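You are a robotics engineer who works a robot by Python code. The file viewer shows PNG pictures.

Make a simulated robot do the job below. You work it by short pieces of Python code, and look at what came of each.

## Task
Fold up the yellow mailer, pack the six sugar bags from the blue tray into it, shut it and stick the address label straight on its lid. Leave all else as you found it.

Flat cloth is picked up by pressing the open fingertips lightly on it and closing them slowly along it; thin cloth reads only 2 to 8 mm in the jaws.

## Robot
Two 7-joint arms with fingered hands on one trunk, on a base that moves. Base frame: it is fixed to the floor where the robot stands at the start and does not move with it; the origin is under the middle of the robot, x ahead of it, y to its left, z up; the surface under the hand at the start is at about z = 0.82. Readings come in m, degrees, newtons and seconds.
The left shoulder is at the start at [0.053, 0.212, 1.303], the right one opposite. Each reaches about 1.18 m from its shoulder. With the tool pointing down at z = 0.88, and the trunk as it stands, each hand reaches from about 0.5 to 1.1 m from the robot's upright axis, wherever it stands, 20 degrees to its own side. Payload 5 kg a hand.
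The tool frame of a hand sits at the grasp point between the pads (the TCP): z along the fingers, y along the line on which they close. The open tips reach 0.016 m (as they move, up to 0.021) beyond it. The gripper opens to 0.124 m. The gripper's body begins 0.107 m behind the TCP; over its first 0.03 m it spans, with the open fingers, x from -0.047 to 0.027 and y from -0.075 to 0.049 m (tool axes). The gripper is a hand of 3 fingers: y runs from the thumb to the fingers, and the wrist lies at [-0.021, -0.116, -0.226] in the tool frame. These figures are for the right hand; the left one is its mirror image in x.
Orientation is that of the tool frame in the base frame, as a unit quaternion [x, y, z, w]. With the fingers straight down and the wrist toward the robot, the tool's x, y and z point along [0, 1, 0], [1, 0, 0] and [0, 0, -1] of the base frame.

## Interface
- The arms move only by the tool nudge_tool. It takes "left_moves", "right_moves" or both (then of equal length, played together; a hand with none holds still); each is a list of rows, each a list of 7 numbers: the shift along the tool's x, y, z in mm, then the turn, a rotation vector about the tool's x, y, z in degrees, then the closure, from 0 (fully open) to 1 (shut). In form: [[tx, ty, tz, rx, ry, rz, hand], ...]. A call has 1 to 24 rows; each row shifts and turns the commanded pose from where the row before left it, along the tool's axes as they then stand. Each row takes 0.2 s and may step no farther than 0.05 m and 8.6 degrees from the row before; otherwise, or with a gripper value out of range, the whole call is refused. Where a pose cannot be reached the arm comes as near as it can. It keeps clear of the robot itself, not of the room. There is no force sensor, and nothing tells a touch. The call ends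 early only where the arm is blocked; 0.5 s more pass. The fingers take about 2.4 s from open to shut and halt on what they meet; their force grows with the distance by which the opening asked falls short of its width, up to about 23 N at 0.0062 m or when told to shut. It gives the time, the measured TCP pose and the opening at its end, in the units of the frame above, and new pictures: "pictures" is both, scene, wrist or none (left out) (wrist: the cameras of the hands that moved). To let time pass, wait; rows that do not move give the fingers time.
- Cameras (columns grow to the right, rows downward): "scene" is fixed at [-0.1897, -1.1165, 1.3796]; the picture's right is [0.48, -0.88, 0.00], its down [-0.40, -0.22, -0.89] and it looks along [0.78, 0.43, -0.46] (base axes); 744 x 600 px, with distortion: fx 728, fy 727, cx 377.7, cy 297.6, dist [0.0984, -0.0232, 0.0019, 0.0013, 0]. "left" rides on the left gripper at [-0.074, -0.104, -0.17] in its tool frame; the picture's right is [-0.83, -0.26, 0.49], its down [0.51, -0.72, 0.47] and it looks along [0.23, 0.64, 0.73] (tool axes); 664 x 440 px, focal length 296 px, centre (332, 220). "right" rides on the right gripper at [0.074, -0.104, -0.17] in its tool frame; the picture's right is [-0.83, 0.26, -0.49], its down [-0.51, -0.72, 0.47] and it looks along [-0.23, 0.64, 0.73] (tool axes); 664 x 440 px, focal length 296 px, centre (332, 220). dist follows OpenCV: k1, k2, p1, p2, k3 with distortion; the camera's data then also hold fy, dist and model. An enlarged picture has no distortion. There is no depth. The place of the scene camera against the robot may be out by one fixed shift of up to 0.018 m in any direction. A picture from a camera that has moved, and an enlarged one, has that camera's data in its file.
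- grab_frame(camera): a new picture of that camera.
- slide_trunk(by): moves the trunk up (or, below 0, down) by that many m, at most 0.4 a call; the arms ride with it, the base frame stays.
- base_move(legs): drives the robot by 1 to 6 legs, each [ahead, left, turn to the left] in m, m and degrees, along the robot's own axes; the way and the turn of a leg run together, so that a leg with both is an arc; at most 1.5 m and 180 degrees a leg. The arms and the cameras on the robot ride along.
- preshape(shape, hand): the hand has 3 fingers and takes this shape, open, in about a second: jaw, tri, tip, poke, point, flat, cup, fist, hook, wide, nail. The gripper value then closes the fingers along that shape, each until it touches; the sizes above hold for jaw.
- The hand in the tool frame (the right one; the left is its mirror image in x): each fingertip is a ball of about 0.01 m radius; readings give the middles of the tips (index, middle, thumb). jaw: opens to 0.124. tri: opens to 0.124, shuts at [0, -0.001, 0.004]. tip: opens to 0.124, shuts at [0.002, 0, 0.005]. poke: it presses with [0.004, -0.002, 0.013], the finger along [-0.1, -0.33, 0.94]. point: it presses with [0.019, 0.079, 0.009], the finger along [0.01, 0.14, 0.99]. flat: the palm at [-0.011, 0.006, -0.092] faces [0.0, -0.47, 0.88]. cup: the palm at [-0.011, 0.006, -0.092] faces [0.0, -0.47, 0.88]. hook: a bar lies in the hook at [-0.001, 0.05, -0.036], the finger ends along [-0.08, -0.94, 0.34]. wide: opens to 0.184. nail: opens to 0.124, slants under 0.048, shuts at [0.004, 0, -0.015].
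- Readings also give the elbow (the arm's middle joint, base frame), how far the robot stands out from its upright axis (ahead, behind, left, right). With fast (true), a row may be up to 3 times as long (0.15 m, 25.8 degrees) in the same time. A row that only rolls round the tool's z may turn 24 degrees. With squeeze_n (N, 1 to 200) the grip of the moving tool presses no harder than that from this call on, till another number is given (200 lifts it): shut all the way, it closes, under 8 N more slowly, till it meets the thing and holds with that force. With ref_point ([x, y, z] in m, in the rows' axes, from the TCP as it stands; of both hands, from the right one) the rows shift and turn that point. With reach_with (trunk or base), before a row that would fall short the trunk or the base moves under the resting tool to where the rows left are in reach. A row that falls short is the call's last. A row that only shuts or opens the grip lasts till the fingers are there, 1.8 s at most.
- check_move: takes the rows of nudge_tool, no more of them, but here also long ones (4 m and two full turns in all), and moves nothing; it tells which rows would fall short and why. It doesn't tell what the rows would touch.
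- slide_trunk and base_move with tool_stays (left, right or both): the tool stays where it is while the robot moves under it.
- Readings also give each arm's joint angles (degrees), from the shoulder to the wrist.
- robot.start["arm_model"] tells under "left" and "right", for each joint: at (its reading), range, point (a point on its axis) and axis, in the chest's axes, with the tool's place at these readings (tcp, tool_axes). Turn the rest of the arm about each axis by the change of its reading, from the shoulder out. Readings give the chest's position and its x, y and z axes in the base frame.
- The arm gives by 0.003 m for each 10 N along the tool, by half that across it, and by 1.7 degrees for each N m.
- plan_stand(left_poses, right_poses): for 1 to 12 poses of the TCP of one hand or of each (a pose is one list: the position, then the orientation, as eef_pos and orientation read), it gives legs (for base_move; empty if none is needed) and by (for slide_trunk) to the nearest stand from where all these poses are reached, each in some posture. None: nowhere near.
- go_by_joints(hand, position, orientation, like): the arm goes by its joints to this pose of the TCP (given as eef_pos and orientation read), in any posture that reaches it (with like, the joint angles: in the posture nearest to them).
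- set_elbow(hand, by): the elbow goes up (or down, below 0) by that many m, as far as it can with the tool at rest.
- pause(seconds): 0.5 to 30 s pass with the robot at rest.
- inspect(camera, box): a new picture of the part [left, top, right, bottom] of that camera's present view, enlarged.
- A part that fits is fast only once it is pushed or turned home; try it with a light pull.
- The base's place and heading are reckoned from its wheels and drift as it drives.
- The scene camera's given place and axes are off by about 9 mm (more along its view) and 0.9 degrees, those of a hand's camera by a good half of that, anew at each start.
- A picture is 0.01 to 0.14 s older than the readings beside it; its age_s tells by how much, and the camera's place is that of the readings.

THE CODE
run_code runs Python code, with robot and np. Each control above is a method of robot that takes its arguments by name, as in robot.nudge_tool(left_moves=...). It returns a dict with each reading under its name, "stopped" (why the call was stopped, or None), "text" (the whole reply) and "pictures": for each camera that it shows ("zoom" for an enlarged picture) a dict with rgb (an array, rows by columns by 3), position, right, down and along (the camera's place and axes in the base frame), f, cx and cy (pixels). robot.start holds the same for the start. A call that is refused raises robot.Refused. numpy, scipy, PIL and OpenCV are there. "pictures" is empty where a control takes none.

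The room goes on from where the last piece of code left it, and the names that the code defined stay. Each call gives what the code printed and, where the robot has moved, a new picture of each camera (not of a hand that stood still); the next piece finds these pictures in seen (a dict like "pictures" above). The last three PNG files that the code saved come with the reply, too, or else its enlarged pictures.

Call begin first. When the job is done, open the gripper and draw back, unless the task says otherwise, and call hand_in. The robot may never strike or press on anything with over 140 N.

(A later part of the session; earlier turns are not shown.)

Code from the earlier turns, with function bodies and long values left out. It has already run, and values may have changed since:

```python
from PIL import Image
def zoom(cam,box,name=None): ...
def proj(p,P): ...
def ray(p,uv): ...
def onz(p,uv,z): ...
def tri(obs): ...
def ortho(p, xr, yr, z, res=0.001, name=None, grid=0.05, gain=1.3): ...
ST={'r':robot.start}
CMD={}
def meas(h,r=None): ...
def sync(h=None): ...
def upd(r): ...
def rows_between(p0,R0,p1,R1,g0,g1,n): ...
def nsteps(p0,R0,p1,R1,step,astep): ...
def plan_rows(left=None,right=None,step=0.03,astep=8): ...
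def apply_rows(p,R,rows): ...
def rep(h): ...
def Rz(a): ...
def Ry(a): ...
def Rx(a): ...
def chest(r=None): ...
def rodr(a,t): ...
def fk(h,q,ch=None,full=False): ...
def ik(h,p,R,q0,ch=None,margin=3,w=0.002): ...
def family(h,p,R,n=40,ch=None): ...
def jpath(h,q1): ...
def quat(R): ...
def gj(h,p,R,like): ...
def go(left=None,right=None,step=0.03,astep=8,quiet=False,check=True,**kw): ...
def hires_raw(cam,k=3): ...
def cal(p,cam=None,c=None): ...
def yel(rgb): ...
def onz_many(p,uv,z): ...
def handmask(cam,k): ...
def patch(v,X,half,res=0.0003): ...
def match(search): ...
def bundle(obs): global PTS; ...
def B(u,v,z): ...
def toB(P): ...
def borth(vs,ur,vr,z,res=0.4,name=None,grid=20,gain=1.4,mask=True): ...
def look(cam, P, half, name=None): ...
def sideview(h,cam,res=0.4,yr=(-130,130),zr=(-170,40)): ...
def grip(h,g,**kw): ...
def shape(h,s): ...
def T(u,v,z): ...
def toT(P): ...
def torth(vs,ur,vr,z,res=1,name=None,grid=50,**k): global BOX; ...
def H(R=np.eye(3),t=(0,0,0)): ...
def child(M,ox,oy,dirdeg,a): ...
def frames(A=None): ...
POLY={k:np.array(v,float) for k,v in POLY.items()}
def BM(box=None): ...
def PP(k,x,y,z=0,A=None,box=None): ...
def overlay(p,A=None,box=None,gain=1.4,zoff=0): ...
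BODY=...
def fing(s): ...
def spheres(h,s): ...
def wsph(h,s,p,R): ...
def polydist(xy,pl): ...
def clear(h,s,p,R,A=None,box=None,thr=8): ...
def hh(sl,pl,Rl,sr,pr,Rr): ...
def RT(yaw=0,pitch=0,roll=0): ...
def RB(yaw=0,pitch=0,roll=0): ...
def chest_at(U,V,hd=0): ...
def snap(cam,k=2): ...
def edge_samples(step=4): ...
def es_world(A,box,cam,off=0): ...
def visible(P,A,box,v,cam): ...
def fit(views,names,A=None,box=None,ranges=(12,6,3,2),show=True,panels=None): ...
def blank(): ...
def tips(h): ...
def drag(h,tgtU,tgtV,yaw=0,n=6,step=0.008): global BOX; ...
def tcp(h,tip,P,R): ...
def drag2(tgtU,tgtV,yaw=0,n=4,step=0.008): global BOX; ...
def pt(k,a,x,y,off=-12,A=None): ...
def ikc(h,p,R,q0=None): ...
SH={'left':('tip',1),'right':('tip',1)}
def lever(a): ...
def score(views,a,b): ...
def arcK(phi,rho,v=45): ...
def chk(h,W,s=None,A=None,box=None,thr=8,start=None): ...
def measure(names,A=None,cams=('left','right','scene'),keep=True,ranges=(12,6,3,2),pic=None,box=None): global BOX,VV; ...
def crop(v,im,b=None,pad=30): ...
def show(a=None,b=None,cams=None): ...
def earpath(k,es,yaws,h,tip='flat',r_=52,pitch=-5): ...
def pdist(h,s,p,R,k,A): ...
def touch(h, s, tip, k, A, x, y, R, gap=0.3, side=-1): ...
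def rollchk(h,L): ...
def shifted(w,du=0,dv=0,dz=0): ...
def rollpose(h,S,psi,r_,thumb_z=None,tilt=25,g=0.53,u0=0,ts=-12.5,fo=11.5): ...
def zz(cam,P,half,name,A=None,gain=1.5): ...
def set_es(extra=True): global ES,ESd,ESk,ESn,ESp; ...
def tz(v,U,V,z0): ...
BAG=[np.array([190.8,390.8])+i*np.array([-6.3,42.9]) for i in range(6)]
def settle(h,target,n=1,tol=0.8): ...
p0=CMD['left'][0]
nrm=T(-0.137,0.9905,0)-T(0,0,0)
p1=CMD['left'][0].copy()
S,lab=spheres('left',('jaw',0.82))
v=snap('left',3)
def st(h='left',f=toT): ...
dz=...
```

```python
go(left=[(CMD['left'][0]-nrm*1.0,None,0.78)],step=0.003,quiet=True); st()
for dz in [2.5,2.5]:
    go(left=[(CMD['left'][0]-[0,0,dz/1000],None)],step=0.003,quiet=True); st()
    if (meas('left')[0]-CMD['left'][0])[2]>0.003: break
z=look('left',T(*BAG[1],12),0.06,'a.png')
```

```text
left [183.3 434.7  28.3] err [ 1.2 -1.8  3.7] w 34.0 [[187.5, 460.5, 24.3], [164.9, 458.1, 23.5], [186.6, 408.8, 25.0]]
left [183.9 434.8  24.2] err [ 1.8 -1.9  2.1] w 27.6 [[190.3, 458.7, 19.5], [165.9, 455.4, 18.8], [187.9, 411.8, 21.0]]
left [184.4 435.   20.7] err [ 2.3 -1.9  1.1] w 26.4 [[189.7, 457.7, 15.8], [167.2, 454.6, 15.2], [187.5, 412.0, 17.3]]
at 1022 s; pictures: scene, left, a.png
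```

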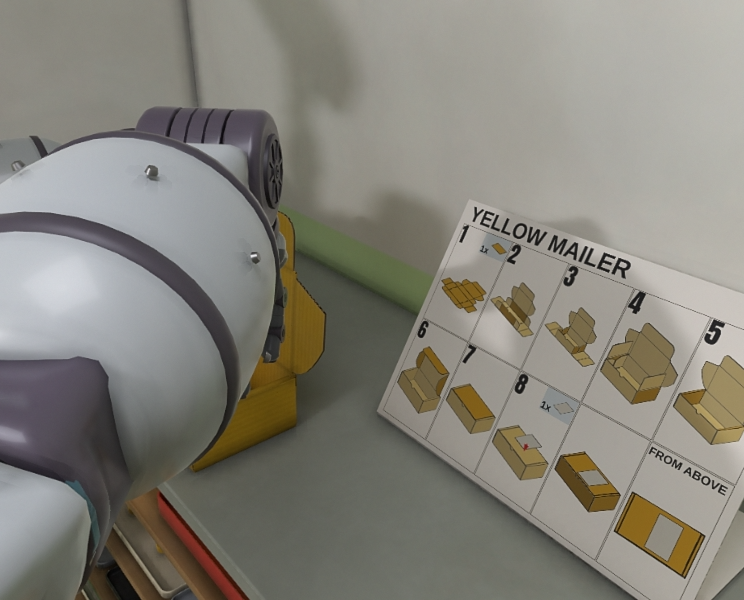

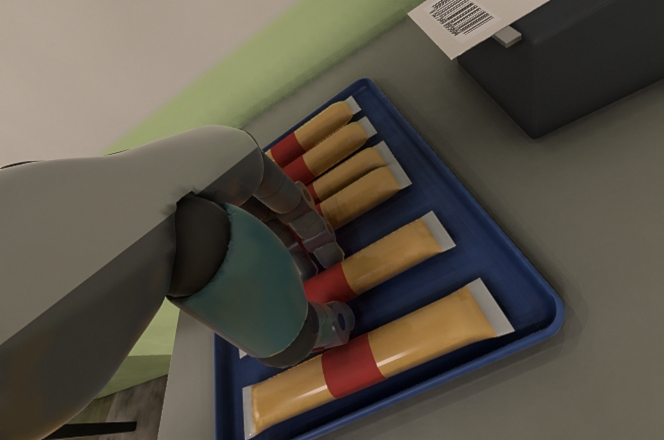

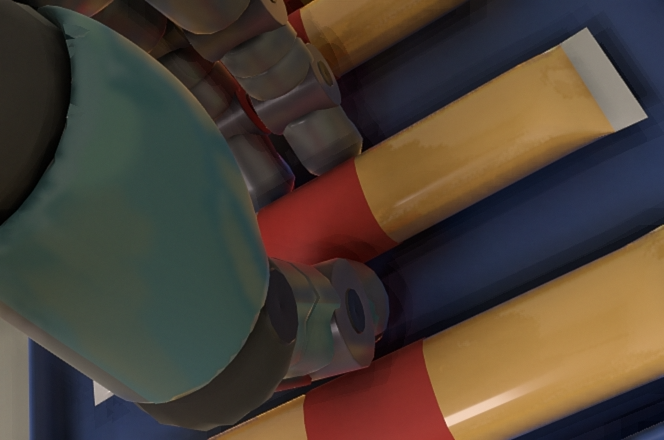

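```python
go(left=[(CMD['left'][0]-[0,0,0.0012],None)],step=0.003,quiet=True); st()
grip('left',1.0,squeeze_n=5); st()
upd(robot.pause(seconds=0.5)); st()
go(left=[(CMD['left'][0]+[0,0,0.02],None)],step=0.005,quiet=True); st()
z=look('left',T(*BAG[1],30),0.11,'a.png')
```

```text
left [183.8 435.6  19.8] err [ 2.  -1.1  1.4] w 27.1 [[189.8, 458.2, 15.1], [165.8, 456.5, 14.7], [187.0, 411.1, 16.6]]
left [183.7 435.7  19.6] err [ 1.9 -1.   1.2] w 24.7 [[190.1, 457.3, 14.5], [166.1, 455.3, 14.8], [185.6, 413.9, 16.9]]
left [183.6 435.8  19.6] err [ 1.9 -0.9  1.2] w 24.9 [[190.0, 457.4, 14.5], [166.1, 455.4, 14.8], [185.6, 414.0, 16.9]]
left [184.2 435.1  38.9] err [ 2.2 -1.7  0.5] w 23.7 [[190.7, 453.9, 34.9], [166.4, 452.6, 35.3], [188.1, 417.0, 36.7]]
at 1026 s; pictures: scene, left, a.png
```

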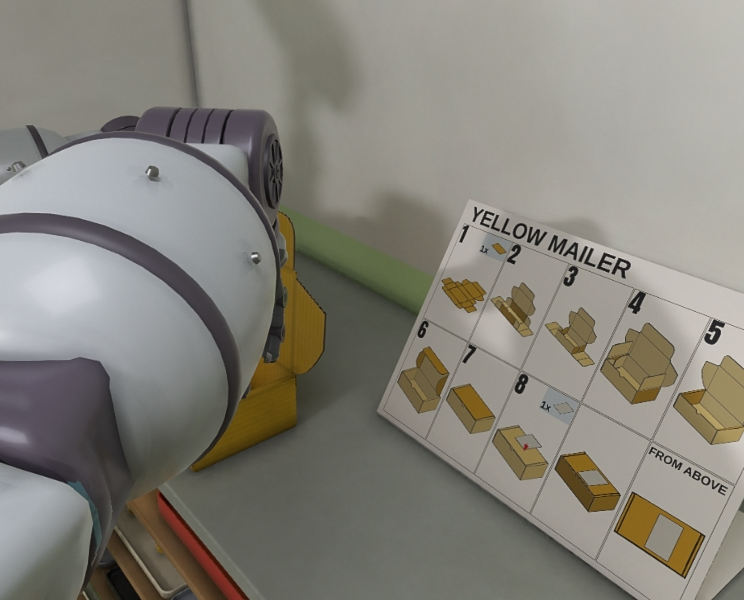

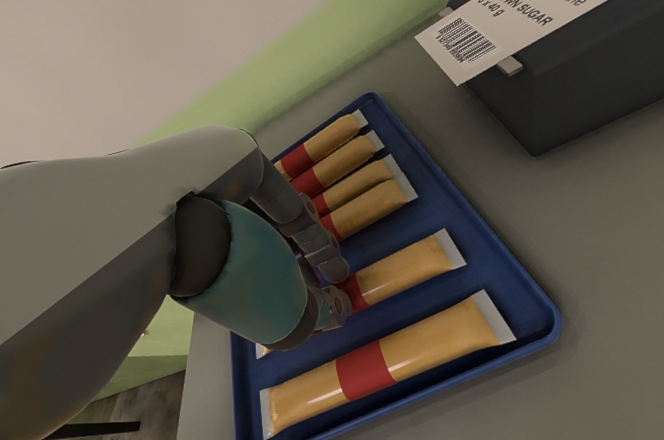

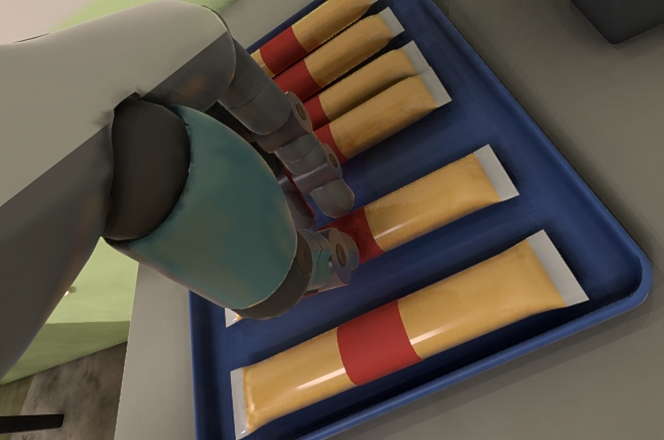

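```python
grip('left',0.76,squeeze_n=200); st()
v=snap('left',3)
torth([v],(60,320),(340,660),11,0.4,'b.png',grid=20,gain=1.8);
go(left=[(CMD['left'][0]-[0,0,0.019],None)],step=0.005,quiet=True); st()
for dz in [1.5,1.5,1.5,1.5,1.5]:
    go(left=[(CMD['left'][0]-[0,0,dz/1000],None)],step=0.003,quiet=True); st()
    if (meas('left')[0]-CMD['left'][0])[2]>0.0026: break
z=look('left',T(*BAG[1],12),0.05,'a.png')
```

```text
left [184.3 435.1  38.6] err [ 2.3 -1.8  0.2] w 29.7 [[189.8, 459.8, 33.2], [165.4, 458.0, 33.1], [188.0, 410.5, 35.0]]
left [183.6 435.1  20.3] err [ 1.6 -1.5  0.9] w 29.7 [[189.1, 459.9, 14.9], [164.7, 458.0, 14.8], [187.2, 410.6, 16.7]]
left [183.4 435.   20.1] err [ 1.4 -1.5  2.2] w 31.6 [[188.9, 459.8, 14.7], [164.5, 458.0, 14.6], [187.1, 410.5, 16.5]]
left [183.3 435.   20.5] err [ 1.3 -1.5  4.1] w 27.1 [[188.4, 460.7, 15.6], [164.4, 457.9, 15.0], [186.8, 410.1, 16.4]]
at 1029 s; pictures: scene, left, b.png, a.png
```

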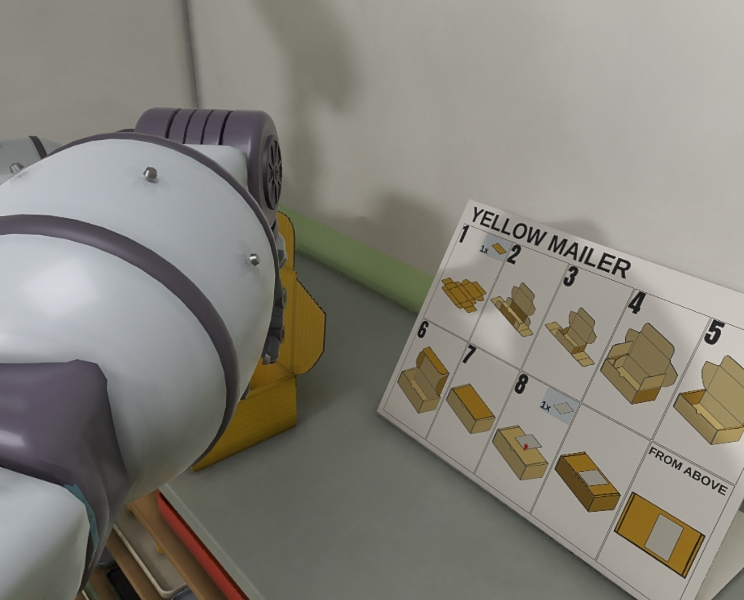

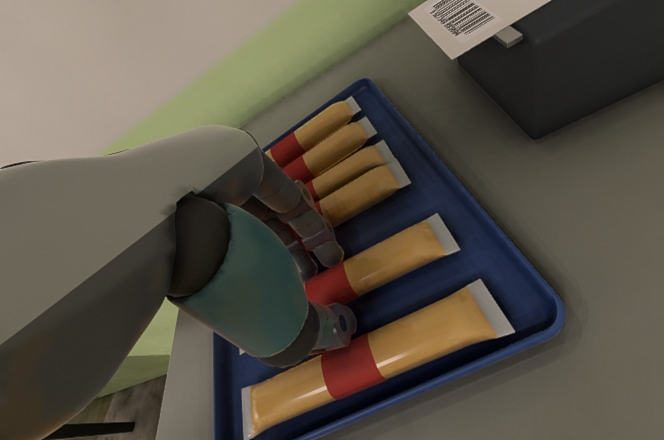

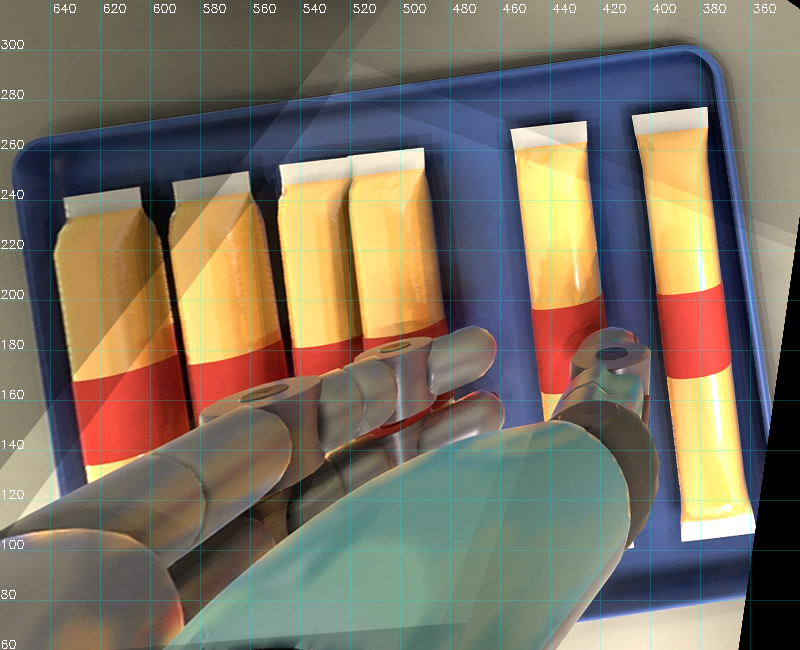

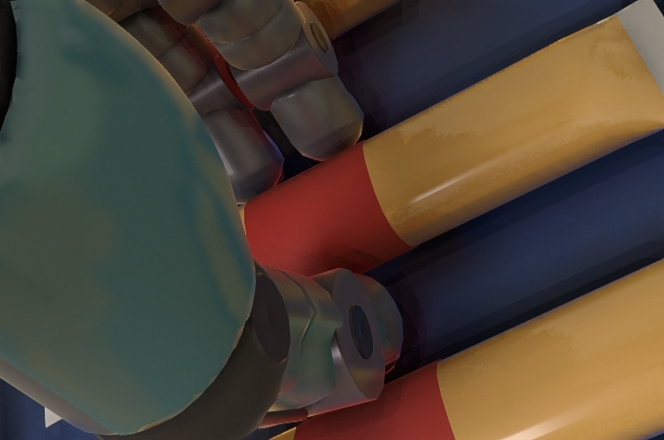

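```python
RP=RT(97.9,-2.5)
go(left=[(CMD['left'][0]+[0,0,0.002],RP)],step=0.003,quiet=True); st()
grip('left',1.0,squeeze_n=10); st()
upd(robot.pause(seconds=0.5)); st()
ims=[look('left',T(*BAG[1],12),0.04)['rgb']]
for dz in [2,3,5]:
    go(left=[(CMD['left'][0]+[0,0,dz/1000],None)],step=0.003,quiet=True); st()
    ims.append(look('left',meas('left')[0]-[0,0,0.008],0.04)['rgb'])
Image.fromarray(np.clip(np.vstack([np.hstack(ims[:2]),np.hstack(ims[2:])])*1.5,0,255).astype(np.uint8)).save('a.png')
```

```text
left [184.1 434.6  22.2] err [ 1.9 -2.2  3.8] w 29.6 [[190.4, 460.8, 18.5], [166.7, 456.8, 18.8], [186.4, 409.4, 17.2]]
left [183.6 433.9  21.6] err [ 1.2 -2.6  3.2] w 22.1 [[189.9, 454.2, 17.5], [165.7, 453.3, 17.1], [186.2, 410.6, 16.5]]
left [183.5 434.1  21.7] err [ 1.2 -2.4  3.3] w 21.1 [[189.8, 454.4, 17.6], [164.4, 451.7, 17.0], [186.1, 410.8, 16.5]]
left [184.  435.1  22.1] err [ 2.  -1.7  1.7] w 21.2 [[190.2, 455.4, 18.0], [164.9, 452.6, 17.4], [186.6, 411.8, 16.9]]
left [183.  435.7  23.2] err [ 1.3 -0.7 -0.2] w 21.1 [[189.2, 456.0, 19.2], [163.8, 453.3, 18.6], [185.6, 412.5, 17.9]]
left [182.9 434.4  27.5] err [ 0.7 -1.9 -0.9] w 21.1 [[189.1, 454.7, 23.5], [163.7, 451.9, 22.9], [185.5, 411.1, 22.2]]
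at 1034 s; pictures: scene, left, a.png
```

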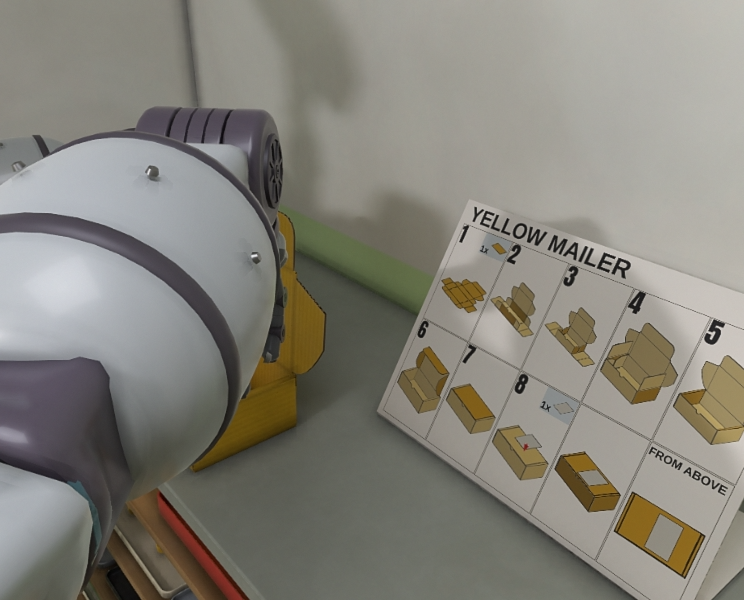

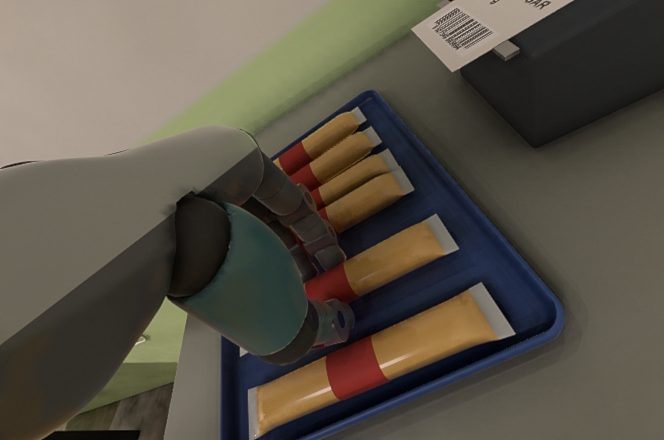

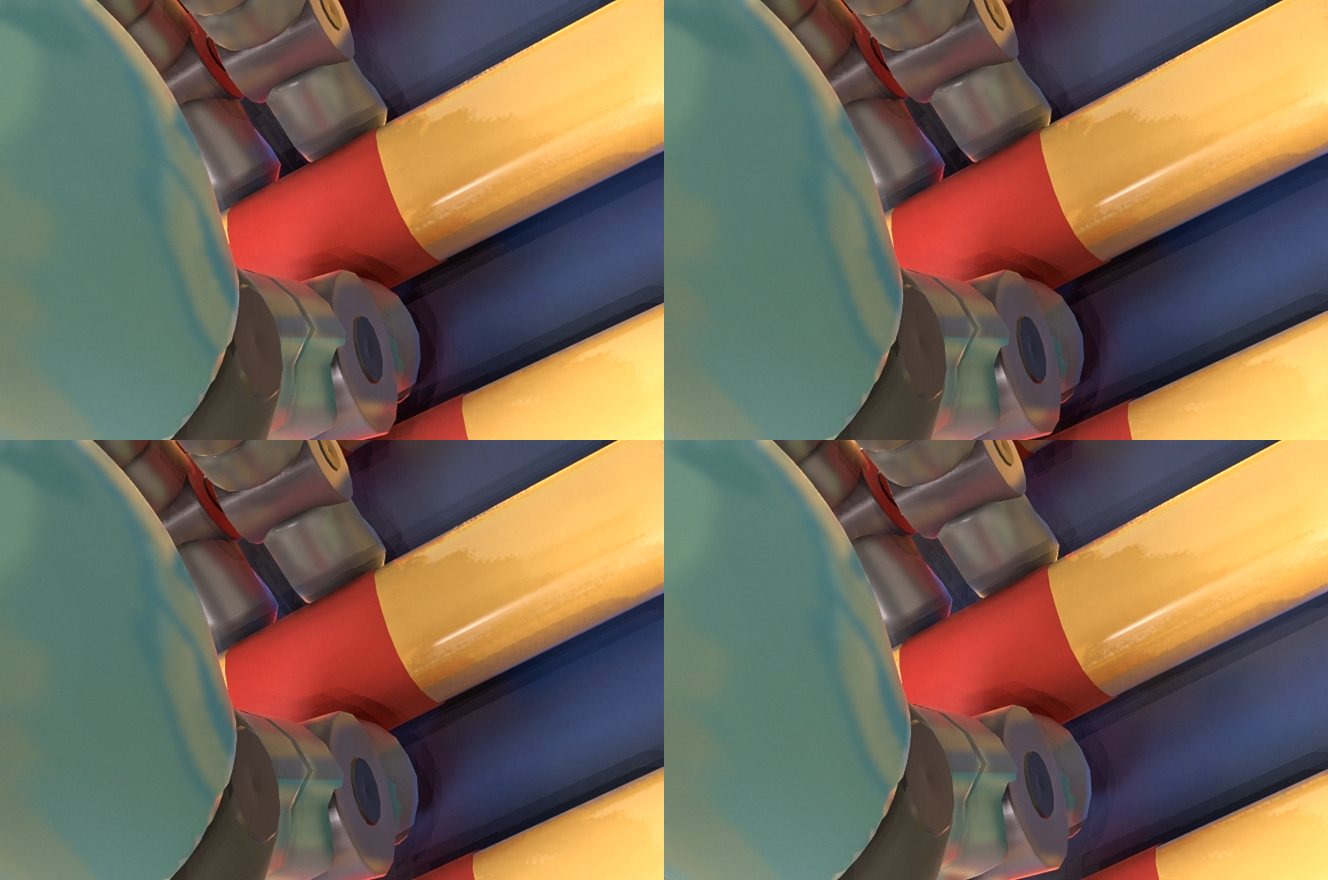

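```python
go(left=[(CMD['left'][0]+[0,0,0.008],None)],step=0.004,quiet=True); st()
ims=[look('left',meas('left')[0]-[0,0,0.008],0.07)['rgb']]
for i in range(3):
    upd(robot.pause(seconds=3)); st()
    ims.append(look('left',meas('left')[0]-[0,0,0.008],0.07)['rgb'])
Image.fromarray(np.clip(np.vstack([np.hstack(ims[:2]),np.hstack(ims[2:])])*1.5,0,255).astype(np.uint8)).save('a.png')
```

```text
left [183.5 434.7  37.7] err [ 1.4 -1.8  1.3] w 21.1 [[189.7, 455.1, 33.7], [164.3, 452.3, 33.1], [186.1, 411.5, 32.4]]
left [183.4 434.6  37.5] err [ 1.3 -1.9  1.1] w 21.0 [[189.6, 454.9, 33.5], [164.5, 452.5, 34.2], [186.0, 411.3, 32.2]]
left [183.4 434.6  37.5] err [ 1.3 -1.9  1.1] w 21.8 [[188.5, 454.6, 33.2], [164.5, 452.5, 34.2], [185.8, 412.2, 32.9]]
left [183.4 434.6  37.5] err [ 1.3 -1.9  1.1] w 21.8 [[188.5, 454.6, 33.2], [166.0, 452.4, 34.3], [185.8, 412.2, 32.9]]
at 1044 s; pictures: scene, left, a.png
```

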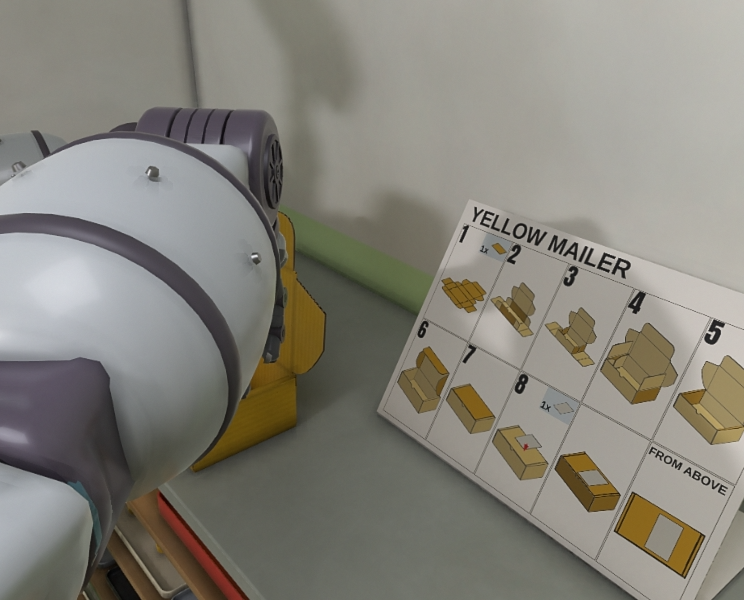

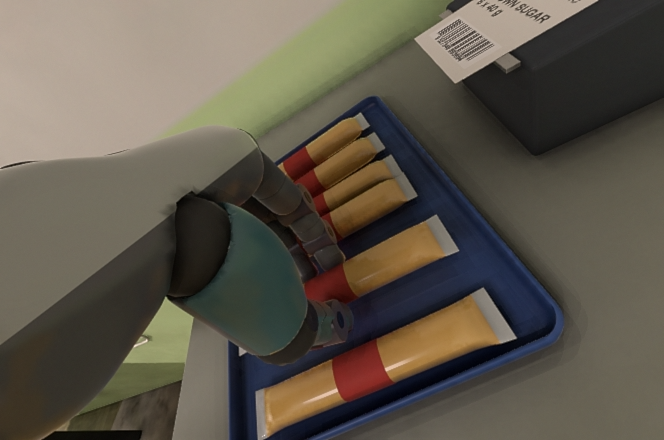

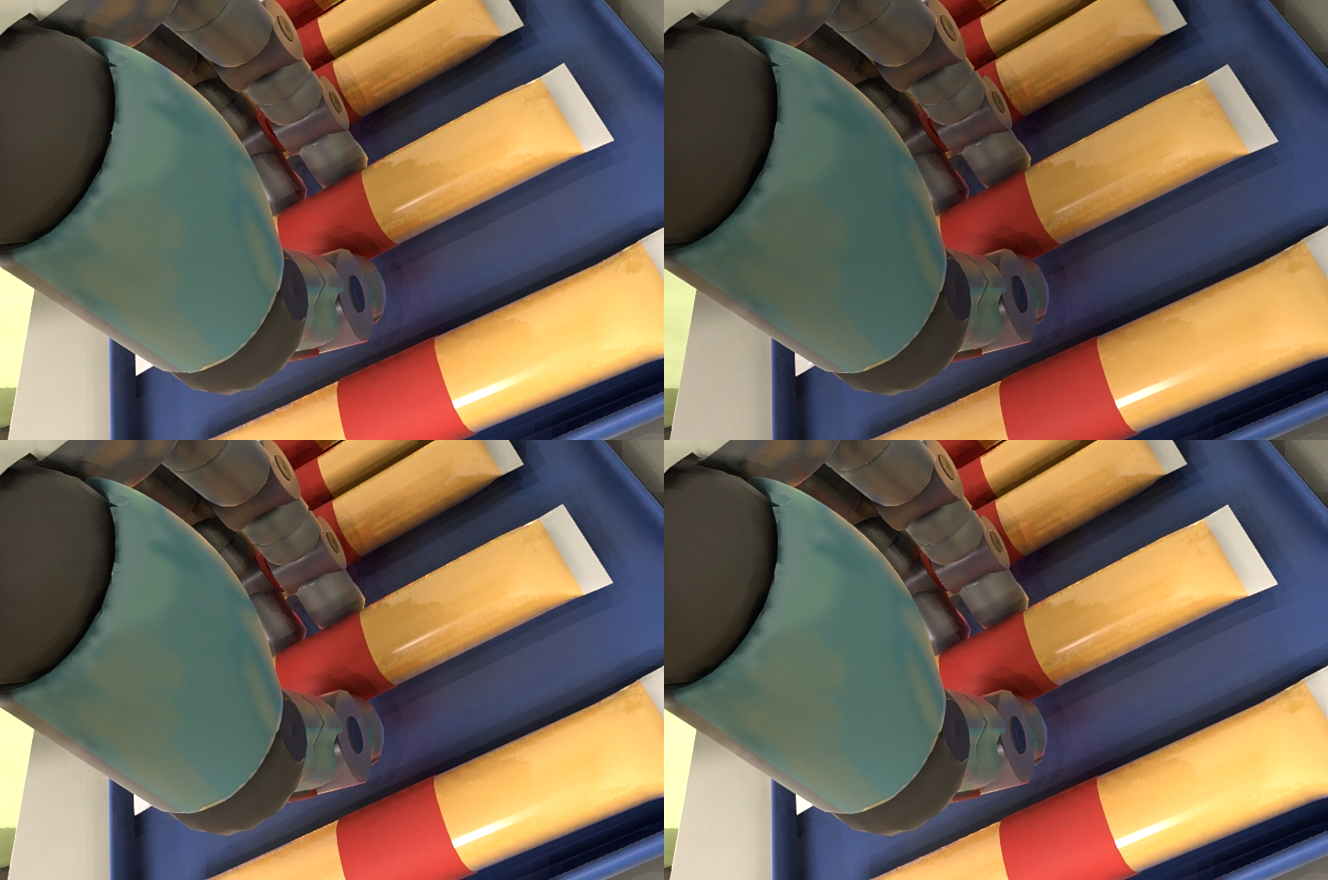

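```python
SH['left']=('jaw',0.82)
W=[(T(184,434,65),RP),(T(130,400,125),RT(50)),(B(-10,220,130),RB(5)),(B(0,0,120),RB(0)),(B(5,0,22),RB(0,-5))]
chk('left',W,thr=20)
print(fing(('jaw',0.82)),BODY)
for g in (0.78,0.95):
  for pit in (-30,-20,-10,0,10,20,30):
    ok=[]
    for u in range(-50,60,2):
        c=clear('left',('jaw',g),B(u,0,22),RB(0,pit),thr=4)
        c={k:v for k,v in c.items() if k not in('B','table','base')}
        if not c: ok.append(u)
    print(g,pit,(ok[0],ok[-1]) if ok else None, ikc('left',B(0,0,22),RB(0,pit)))
print(list(POLY))
```

```text
0 {'tray': (5.6, 'thumb3')} hh 416 ik ok [50, 20, -23, 63, -9, -108, 98] [-257, 367, 248]
1 {} hh 407 ik ok [39, 36, -26, 96, 10, -96, 68] [-358, 485, 237]
2 {} hh 305 ik ok [37, 39, -33, 107, 26, -80, 41] [-371, 500, 240]
3 {} hh 104 ik ok [44, 20, -45, 101, 14, -86, 45] [-295, 356, 207]
4 {'L': (11.6, 'middle0'), 'K': (10.6, 'middle0'), 'B': (2.7, 'thumb3'), 'F': (15.1, 'thumb1'), 'table': (5.7, 'thumb3')} hh 106 ik ok [38, 21, -48, 96, 6, -73, 49] [-335, 358, 178]
[array([[-10.  ,  37.  , -98.  ,  11.  ],
       [ -9.  ,  35.05, -41.9 ,  11.  ],
       [ -8.  ,  25.85, -10.55,  10.  ],
       [ -8.  ,  20.15,   5.  ,  10.  ]]), array([[ 14.   ,  42.   , -98.   ,  11.   ],
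       [ 15.   ,  50.45 , -38.7  ,  11.   ],
       [ 15.   ,  33.7  ,  -6.45 ,  10.   ],
       [ 15.44 ,  19.925,   4.45 ,  10.   ]]), array([[  -5.  ,  -38.  , -118.  ,   19.  ],
       [  -4.  ,  -41.4 ,  -88.  ,   20.  ],
       [  -3.  ,  -46.1 ,  -60.35,   15.  ],
       [  -1.  ,  -34.15,  -18.45,   11.5 ],
       [   0.  ,  -21.15,    3.45,   11.  ]])] [[(8, -62, -148, 22), (12, 32, -104, 15)], [(-10, -62, -148, 22), (-10, 30, -102, 15)], [(10, -75, -165, 32), (21, -116, -226, 52)], [(-74, -104, -170, 20), (-40, -110, -190, 12)]]
0.78 -30 None ('ok', [38, 29, -64, 100, -24, -61, 77], [-354, 415, 192])
0.78 -20 (14, 22) ('ok', [40, 27, -61, 100, -10, -64, 68], [-339, 407, 197])
0.78 -10 (2, 12) ('ok', [41, 25, -56, 98, 3, -69, 59], [-325, 392, 199])
0.78 0 (-12, 4) ('ok', [42, 22, -52, 94, 12, -75, 50], [-311, 368, 199])
0.78 10 (-22, -2) ('ok', [44, 18, -46, 89, 19, -82, 43], [-297, 337, 199])
0.78 20 (-28, -12) ('ok', [45, 13, -42, 82, 24, -90, 37], [-280, 303, 203])
0.78 30 (-32, -26) ('ok', [48, 9, -37, 73, 26, -96, 31], [-260, 267, 213])
0.95 -30 (26, 38) ('ok', [38, 29, -64, 100, -24, -61, 77], [-354, 415, 192])
0.95 -20 (8, 30) ('ok', [40, 27, -61, 100, -10, -64, 68], [-339, 407, 197])
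0.95 -10 (-6, 20) ('ok', [41, 25, -56, 98, 3, -69, 59], [-325, 392, 199])
0.95 0 (-18, 14) ('ok', [42, 22, -52, 94, 12, -75, 50], [-311, 368, 199])
0.95 10 (-30, 4) ('ok', [44, 18, -46, 89, 19, -82, 43], [-297, 337, 199])
0.95 20 (-38, -12) ('ok', [45, 13, -42, 82, 24, -90, 37], [-280, 303, 203])
0.95 30 (-42, -26) ('ok', [48, 9, -37, 73, 26, -96, 31], [-260, 267, 213])
['B', 'F', 'K', 'L', 'U', 'FL', 'FR', 'KL', 'KR', 'DL', 'DR', 'SL', 'TL', 'IL', 'SR', 'TR', 'IR']
at 1044 s; pictures: none, as the robot has not moved
```

```python
go(left=[(T(182,434,65),RP),(T(130,400,120),RT(50)),(B(-10,220,120),RB(5)),(B(0,0,112),RB(0,-5))],step=0.02,astep=5,quiet=True); st('left',toB)
vl=snap('left'); vr=snap('right')
Image.fromarray(overlay(vl)).save('a.png'); Image.fromarray(overlay(vr)).save('b.png')
```

```text
left [  1.2  -0.3 114.7] err [ 1.  -0.7  2.7] w 21.8 [[20.4, -8.1, 111.3], [21.3, 14.5, 112.5], [-21.6, -0.0, 108.4]]
at 1052 s; pictures: scene, left, a.png, b.png
```

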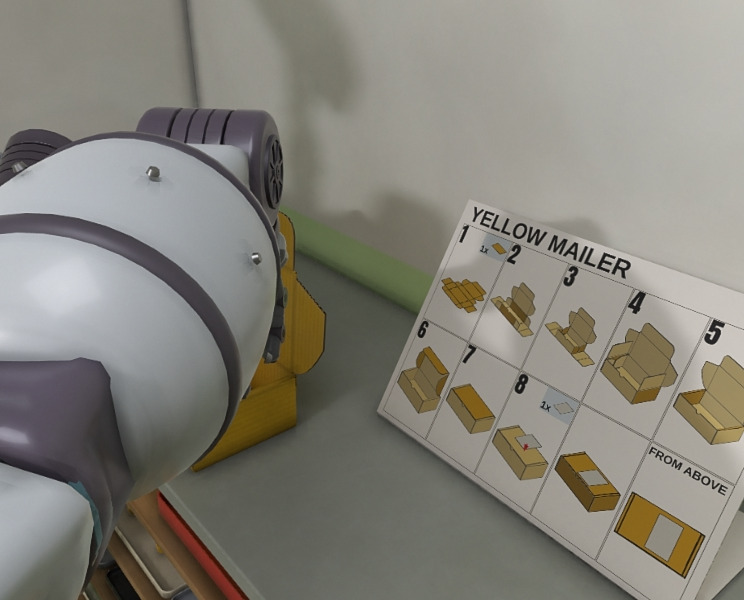

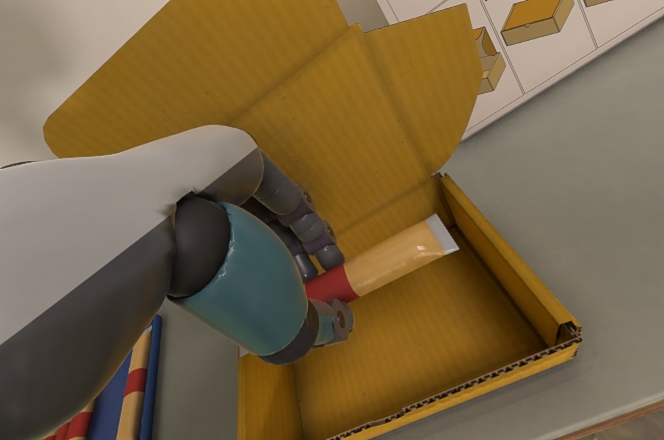

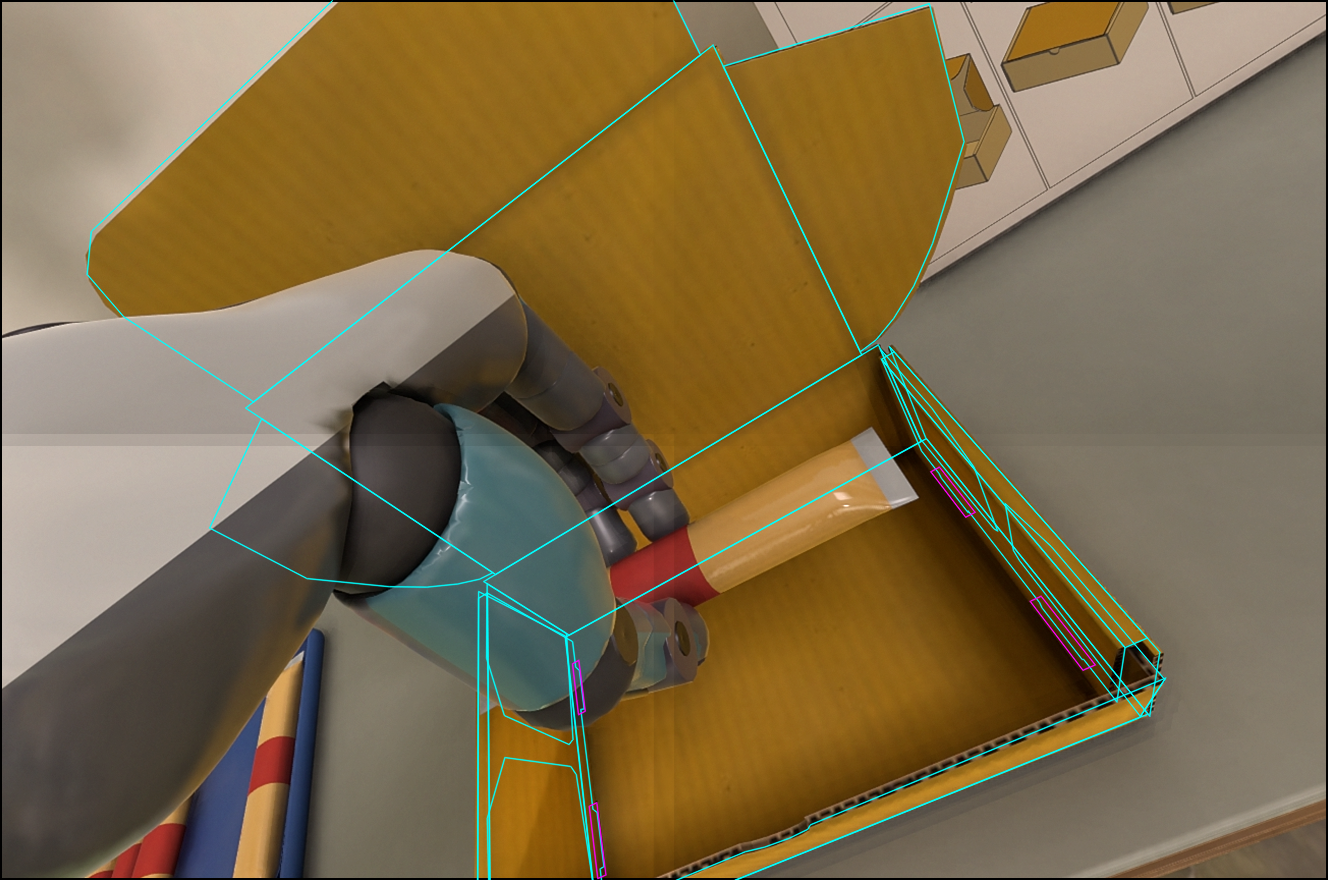

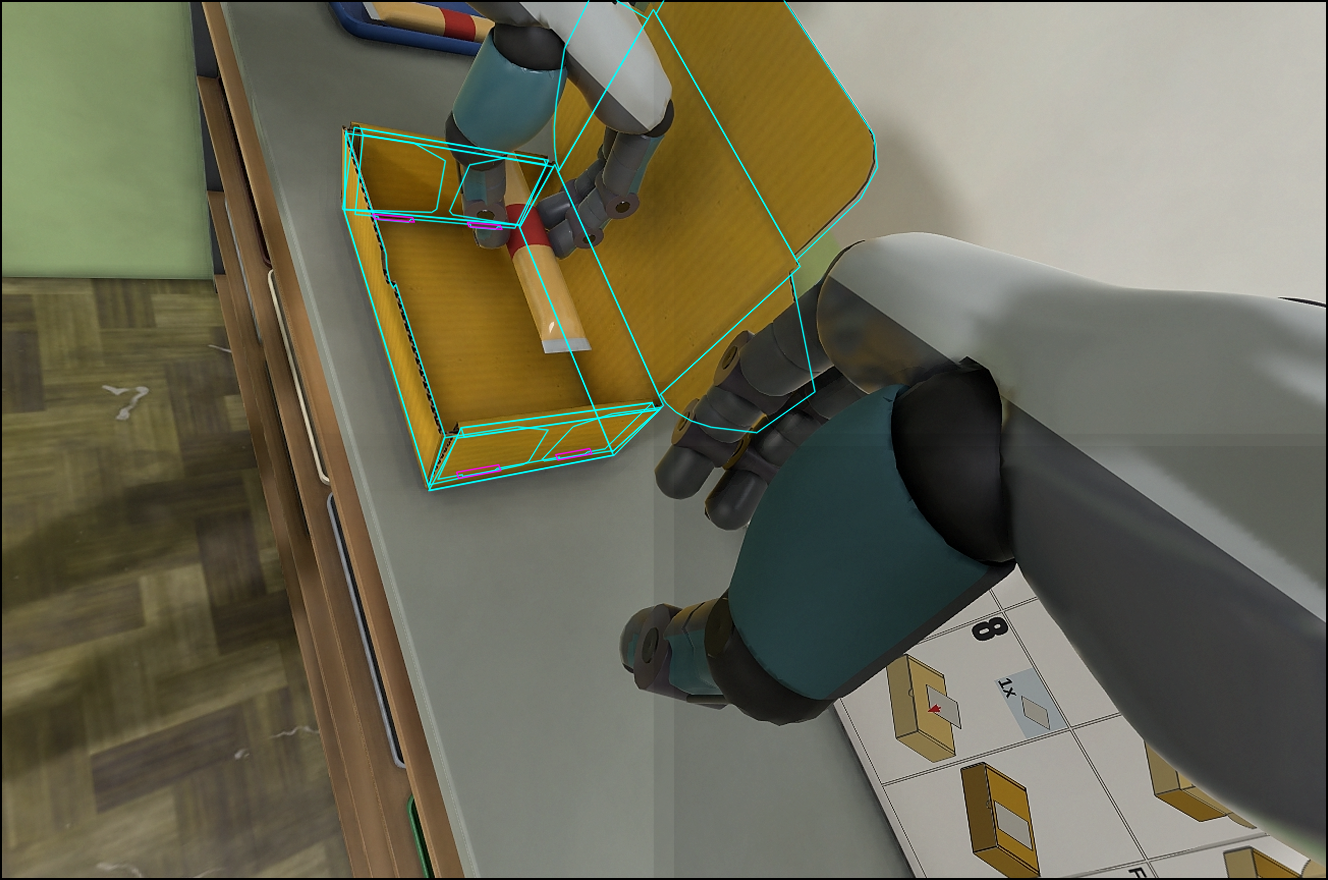

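```python
go(left=[(B(8,0,60),RB(0,-12)),(B(9,0,30),RB(0,-12))],step=0.015,astep=4,quiet=True); st('left',toB)
go(left=[(B(9,0,25),RB(0,-12))],step=0.004,quiet=True); st('left',toB)
grip('left',0.76,squeeze_n=200); st('left',toB)
go(left=[(B(7,0,52),RB(0,-10))],step=0.008,quiet=True); st('left',toB)
vr=snap('right'); vl=snap('left')
a=borth([vr],(-90,90),(-130,130),11,0.4,grid=20); b=borth([vl],(-90,90),(-130,130),11,0.4,grid=20)
Image.fromarray(np.hstack([a,b])).save('a.png')
for pit,u0,u1 in [(0,-18,14),(10,-28,0)]:
    chk('left',[(B(u0,0,50),RB(0,pit)),(B(u0,0,24),RB(0,pit)),(B(8,0,25),RB(0,-10)),(B(22,0,28),RB(0,-20))],s=('jaw',0.95),thr=10)
```

```text
left [ 8.  -0.6 31.4] err [-1.1 -0.2  1.4] w 21.8 [[27.5, -8.4, 30.3], [28.3, 14.2, 31.6], [-13.9, -0.3, 22.5]]
left [ 8.7  0.3 26.8] err [-0.1  0.3  1.8] w 21.8 [[28.2, -7.5, 25.7], [29.0, 15.1, 27.0], [-13.2, 0.6, 17.9]]
left [ 8.6  0.3 27.1] err [-0.2  0.4  2.1] w 29.0 [[33.3, -8.2, 27.8], [32.5, 15.5, 28.0], [-16.1, 1.0, 17.7]]
left [ 7.2 -0.1 54.7] err [ 0.1 -0.1  2.7] w 30.0 [[31.8, -8.7, 54.6], [32.4, 16.2, 54.6], [-17.8, 0.7, 46.1]]
0 {} hh 117 ik ok [38, 20, -45, 99, 10, -81, 46] [-332, 355, 179]
1 {'F': (6.2, 'thumb1'), 'B': (6.0, 'index2'), 'table': (9.0, 'index2')} hh 118 ik ok [37, 20, -46, 97, 9, -78, 46] [-339, 354, 173]
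2 {'B': (5.8, 'thumb3'), 'F': (9.7, 'thumb1'), 'table': (8.8, 'thumb3')} hh 120 ik ok [36, 20, -47, 97, 0, -69, 50] [-351, 357, 167]
3 {'B': (6.3, 'thumb3'), 'table': (9.3, 'thumb3')} hh 127 ik ok [33, 21, -47, 97, -11, -62, 55] [-370, 360, 157]
0 {} hh 103 ik ok [41, 18, -44, 96, 18, -88, 43] [-312, 340, 187]
1 {'F': (7.7, 'thumb2'), 'B': (4.1, 'index2'), 'table': (7.1, 'index2')} hh 104 ik ok [40, 18, -44, 94, 17, -85, 43] [-319, 339, 182]
2 {'B': (5.3, 'index2'), 'table': (8.3, 'index2')} hh 110 ik ok [35, 20, -46, 97, 0, -69, 49] [-352, 355, 165]
3 {'B': (6.3, 'thumb3'), 'table': (9.3, 'thumb3')} hh 127 ik ok [33, 21, -47, 97, -11, -62, 54] [-371, 358, 155]
at 1057 s; pictures: scene, left, a.png
```

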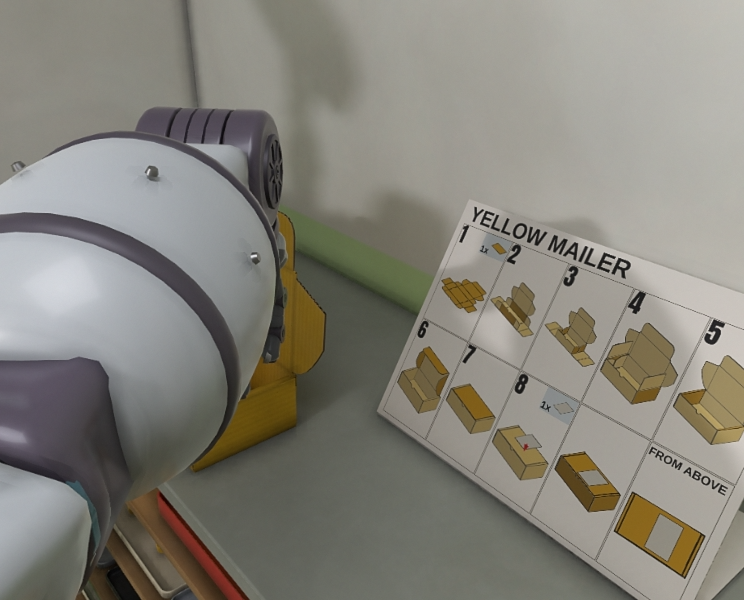

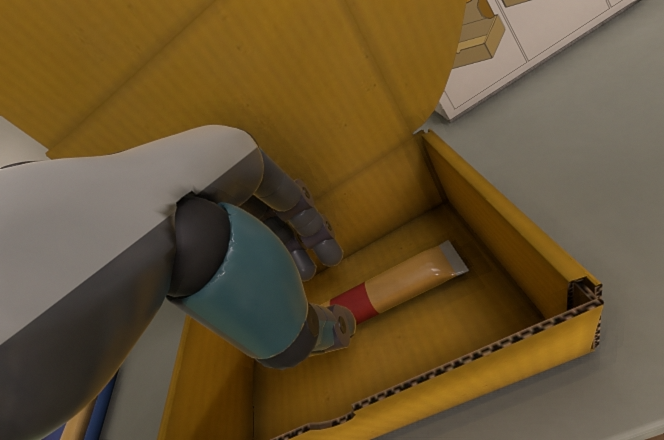

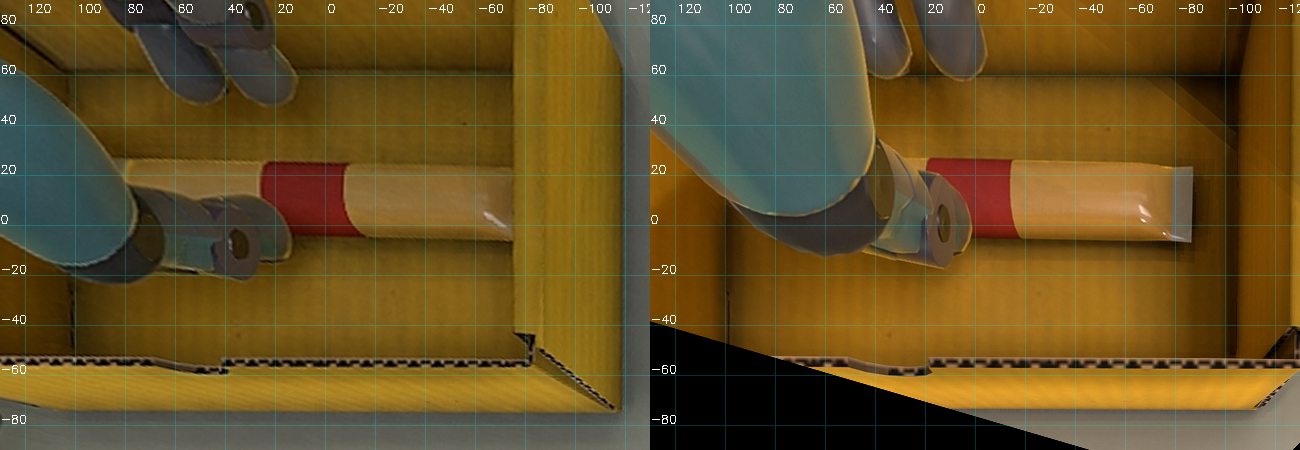

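```python
def pushback(uend,u0=-28,z=22.5):
    go(left=[(B(u0+8,0,55),RB(0,5),0.93),(B(u0,0,45),RB(0,10),0.93)],step=0.012,astep=5,quiet=True)
    go(left=[(B(u0,0,z),RB(0,10))],step=0.006,quiet=True); st('left',toB)
    pit=np.interp(uend,[-28,0,16],[10,-3,-10])
    go(left=[(B(uend,0,z),RB(0,pit))],step=0.005,astep=3,quiet=True); st('left',toB)
    go(left=[(B(min(uend-5,5),0,55),RB(0,max(pit,-5)))],step=0.01,quiet=True)
def boxview(name='a.png',z=11):
    vr=snap('right'); vl=snap('left')
    a=borth([vr],(-90,90),(-130,130),z,0.4,grid=20); b=borth([vl],(-90,90),(-130,130),z,0.4,grid=20)
    Image.fromarray(np.hstack([a,b])).save(name)
pushback(16); boxview()
```

```text
left [-26.9  -1.   31.7] err [ 0.7 -1.3  9.2] w 8.2 [[-14.0, -9.0, 23.9], [-17.0, 15.0, 28.0], [-42.5, -0.9, 29.6]]
left [15.8  1.  25.5] err [0.2 1.  3. ] w 8.5 [[30.6, -7.1, 22.3], [30.3, 16.8, 23.4], [0.4, 0.2, 19.5]]
at 1063 s; pictures: scene, left, a.png
```

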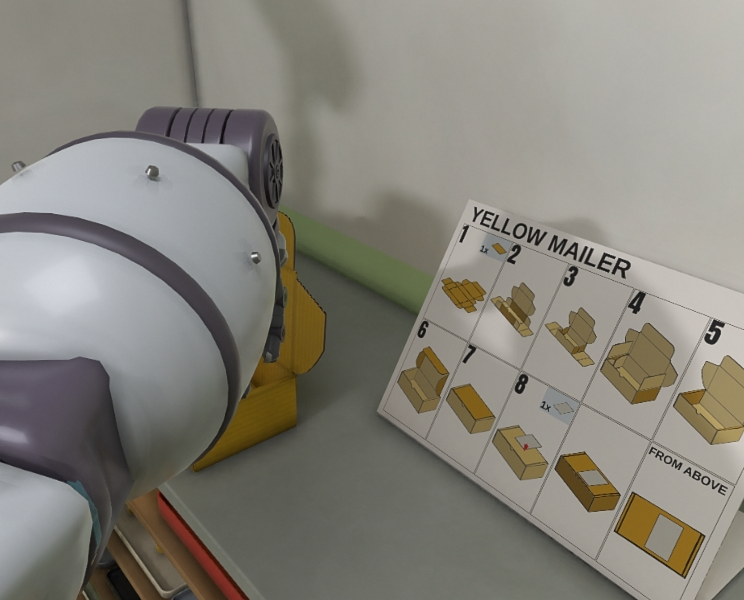

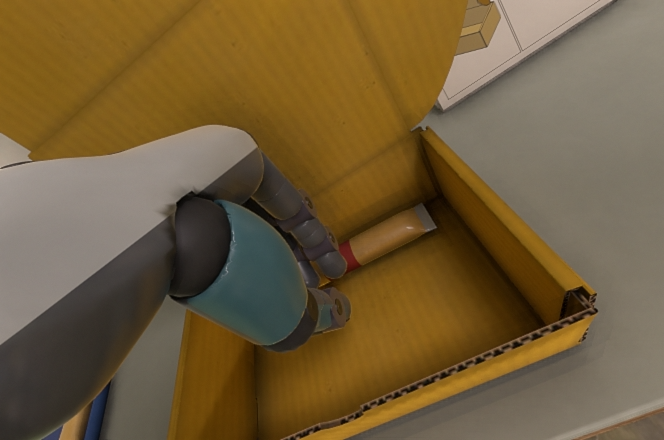

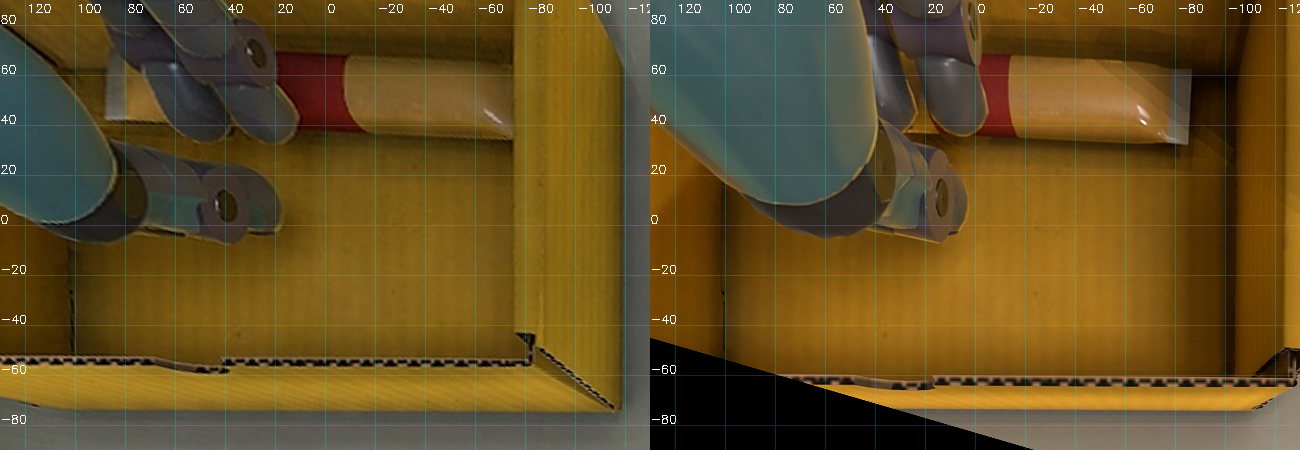

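```python
def totray(U,V,g=0.68,z=55,pit=0):
    go(left=[(B(0,0,115),RB(0),g),(B(-10,220,120),RB(5)),(T(130,400,115),RT(50)),(T(U,V,z),RT(97.9,pit))],step=0.035,astep=8,quiet=True); SH['left']=('jaw',g); st()
def trayview(name='b.png'):
    v=snap('left',3); torth([v],(60,320),(340,660),11,0.4,name,grid=20,gain=1.8); return v
for U,V in [(190,385),(175,500),(160,600)]:
    for pit in(-12,0): print(U,V,pit,ikc('left',T(U,V,28),RT(97.9,pit),np.array([49,20,-22,61,-7,-105,98.])))
print([j['range'] for j in robot.start['arm_model']['left']['joints']] if 'joints' in robot.start['arm_model']['left'] else robot.start['arm_model']['left'].keys())
totray(186,420); trayview();
```

```text
190 385 -12 ('ok', [51, 15, -30, 56, -17, -108, 104], [-241, 319, 243])
190 385 0 ('ok', [50, 16, -23, 60, -9, -106, 101], [-253, 335, 237])
175 500 -12 ('ok', [50, 23, -27, 57, -14, -103, 100], [-264, 382, 246])
175 500 0 ('ok', [48, 24, -20, 60, -6, -101, 96], [-273, 395, 245])
160 600 -12 ('ok', [49, 28, -25, 55, -12, -97, 97], [-281, 428, 258])
160 600 0 ('ok', [48, 29, -18, 56, -3, -95, 92], [-286, 438, 260])
dict_keys(['at', 'range', 'point', 'axis', 'slides', 'tcp', 'tool_axes'])
left [190.3 419.7  55.9] err [ 3.9 -1.9  0.9] w 37.3 [[194.2, 449.1, 50.4], [170.1, 446.4, 51.1], [194.9, 388.9, 52.0]]
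at 1068 s; pictures: scene, left, b.png
```

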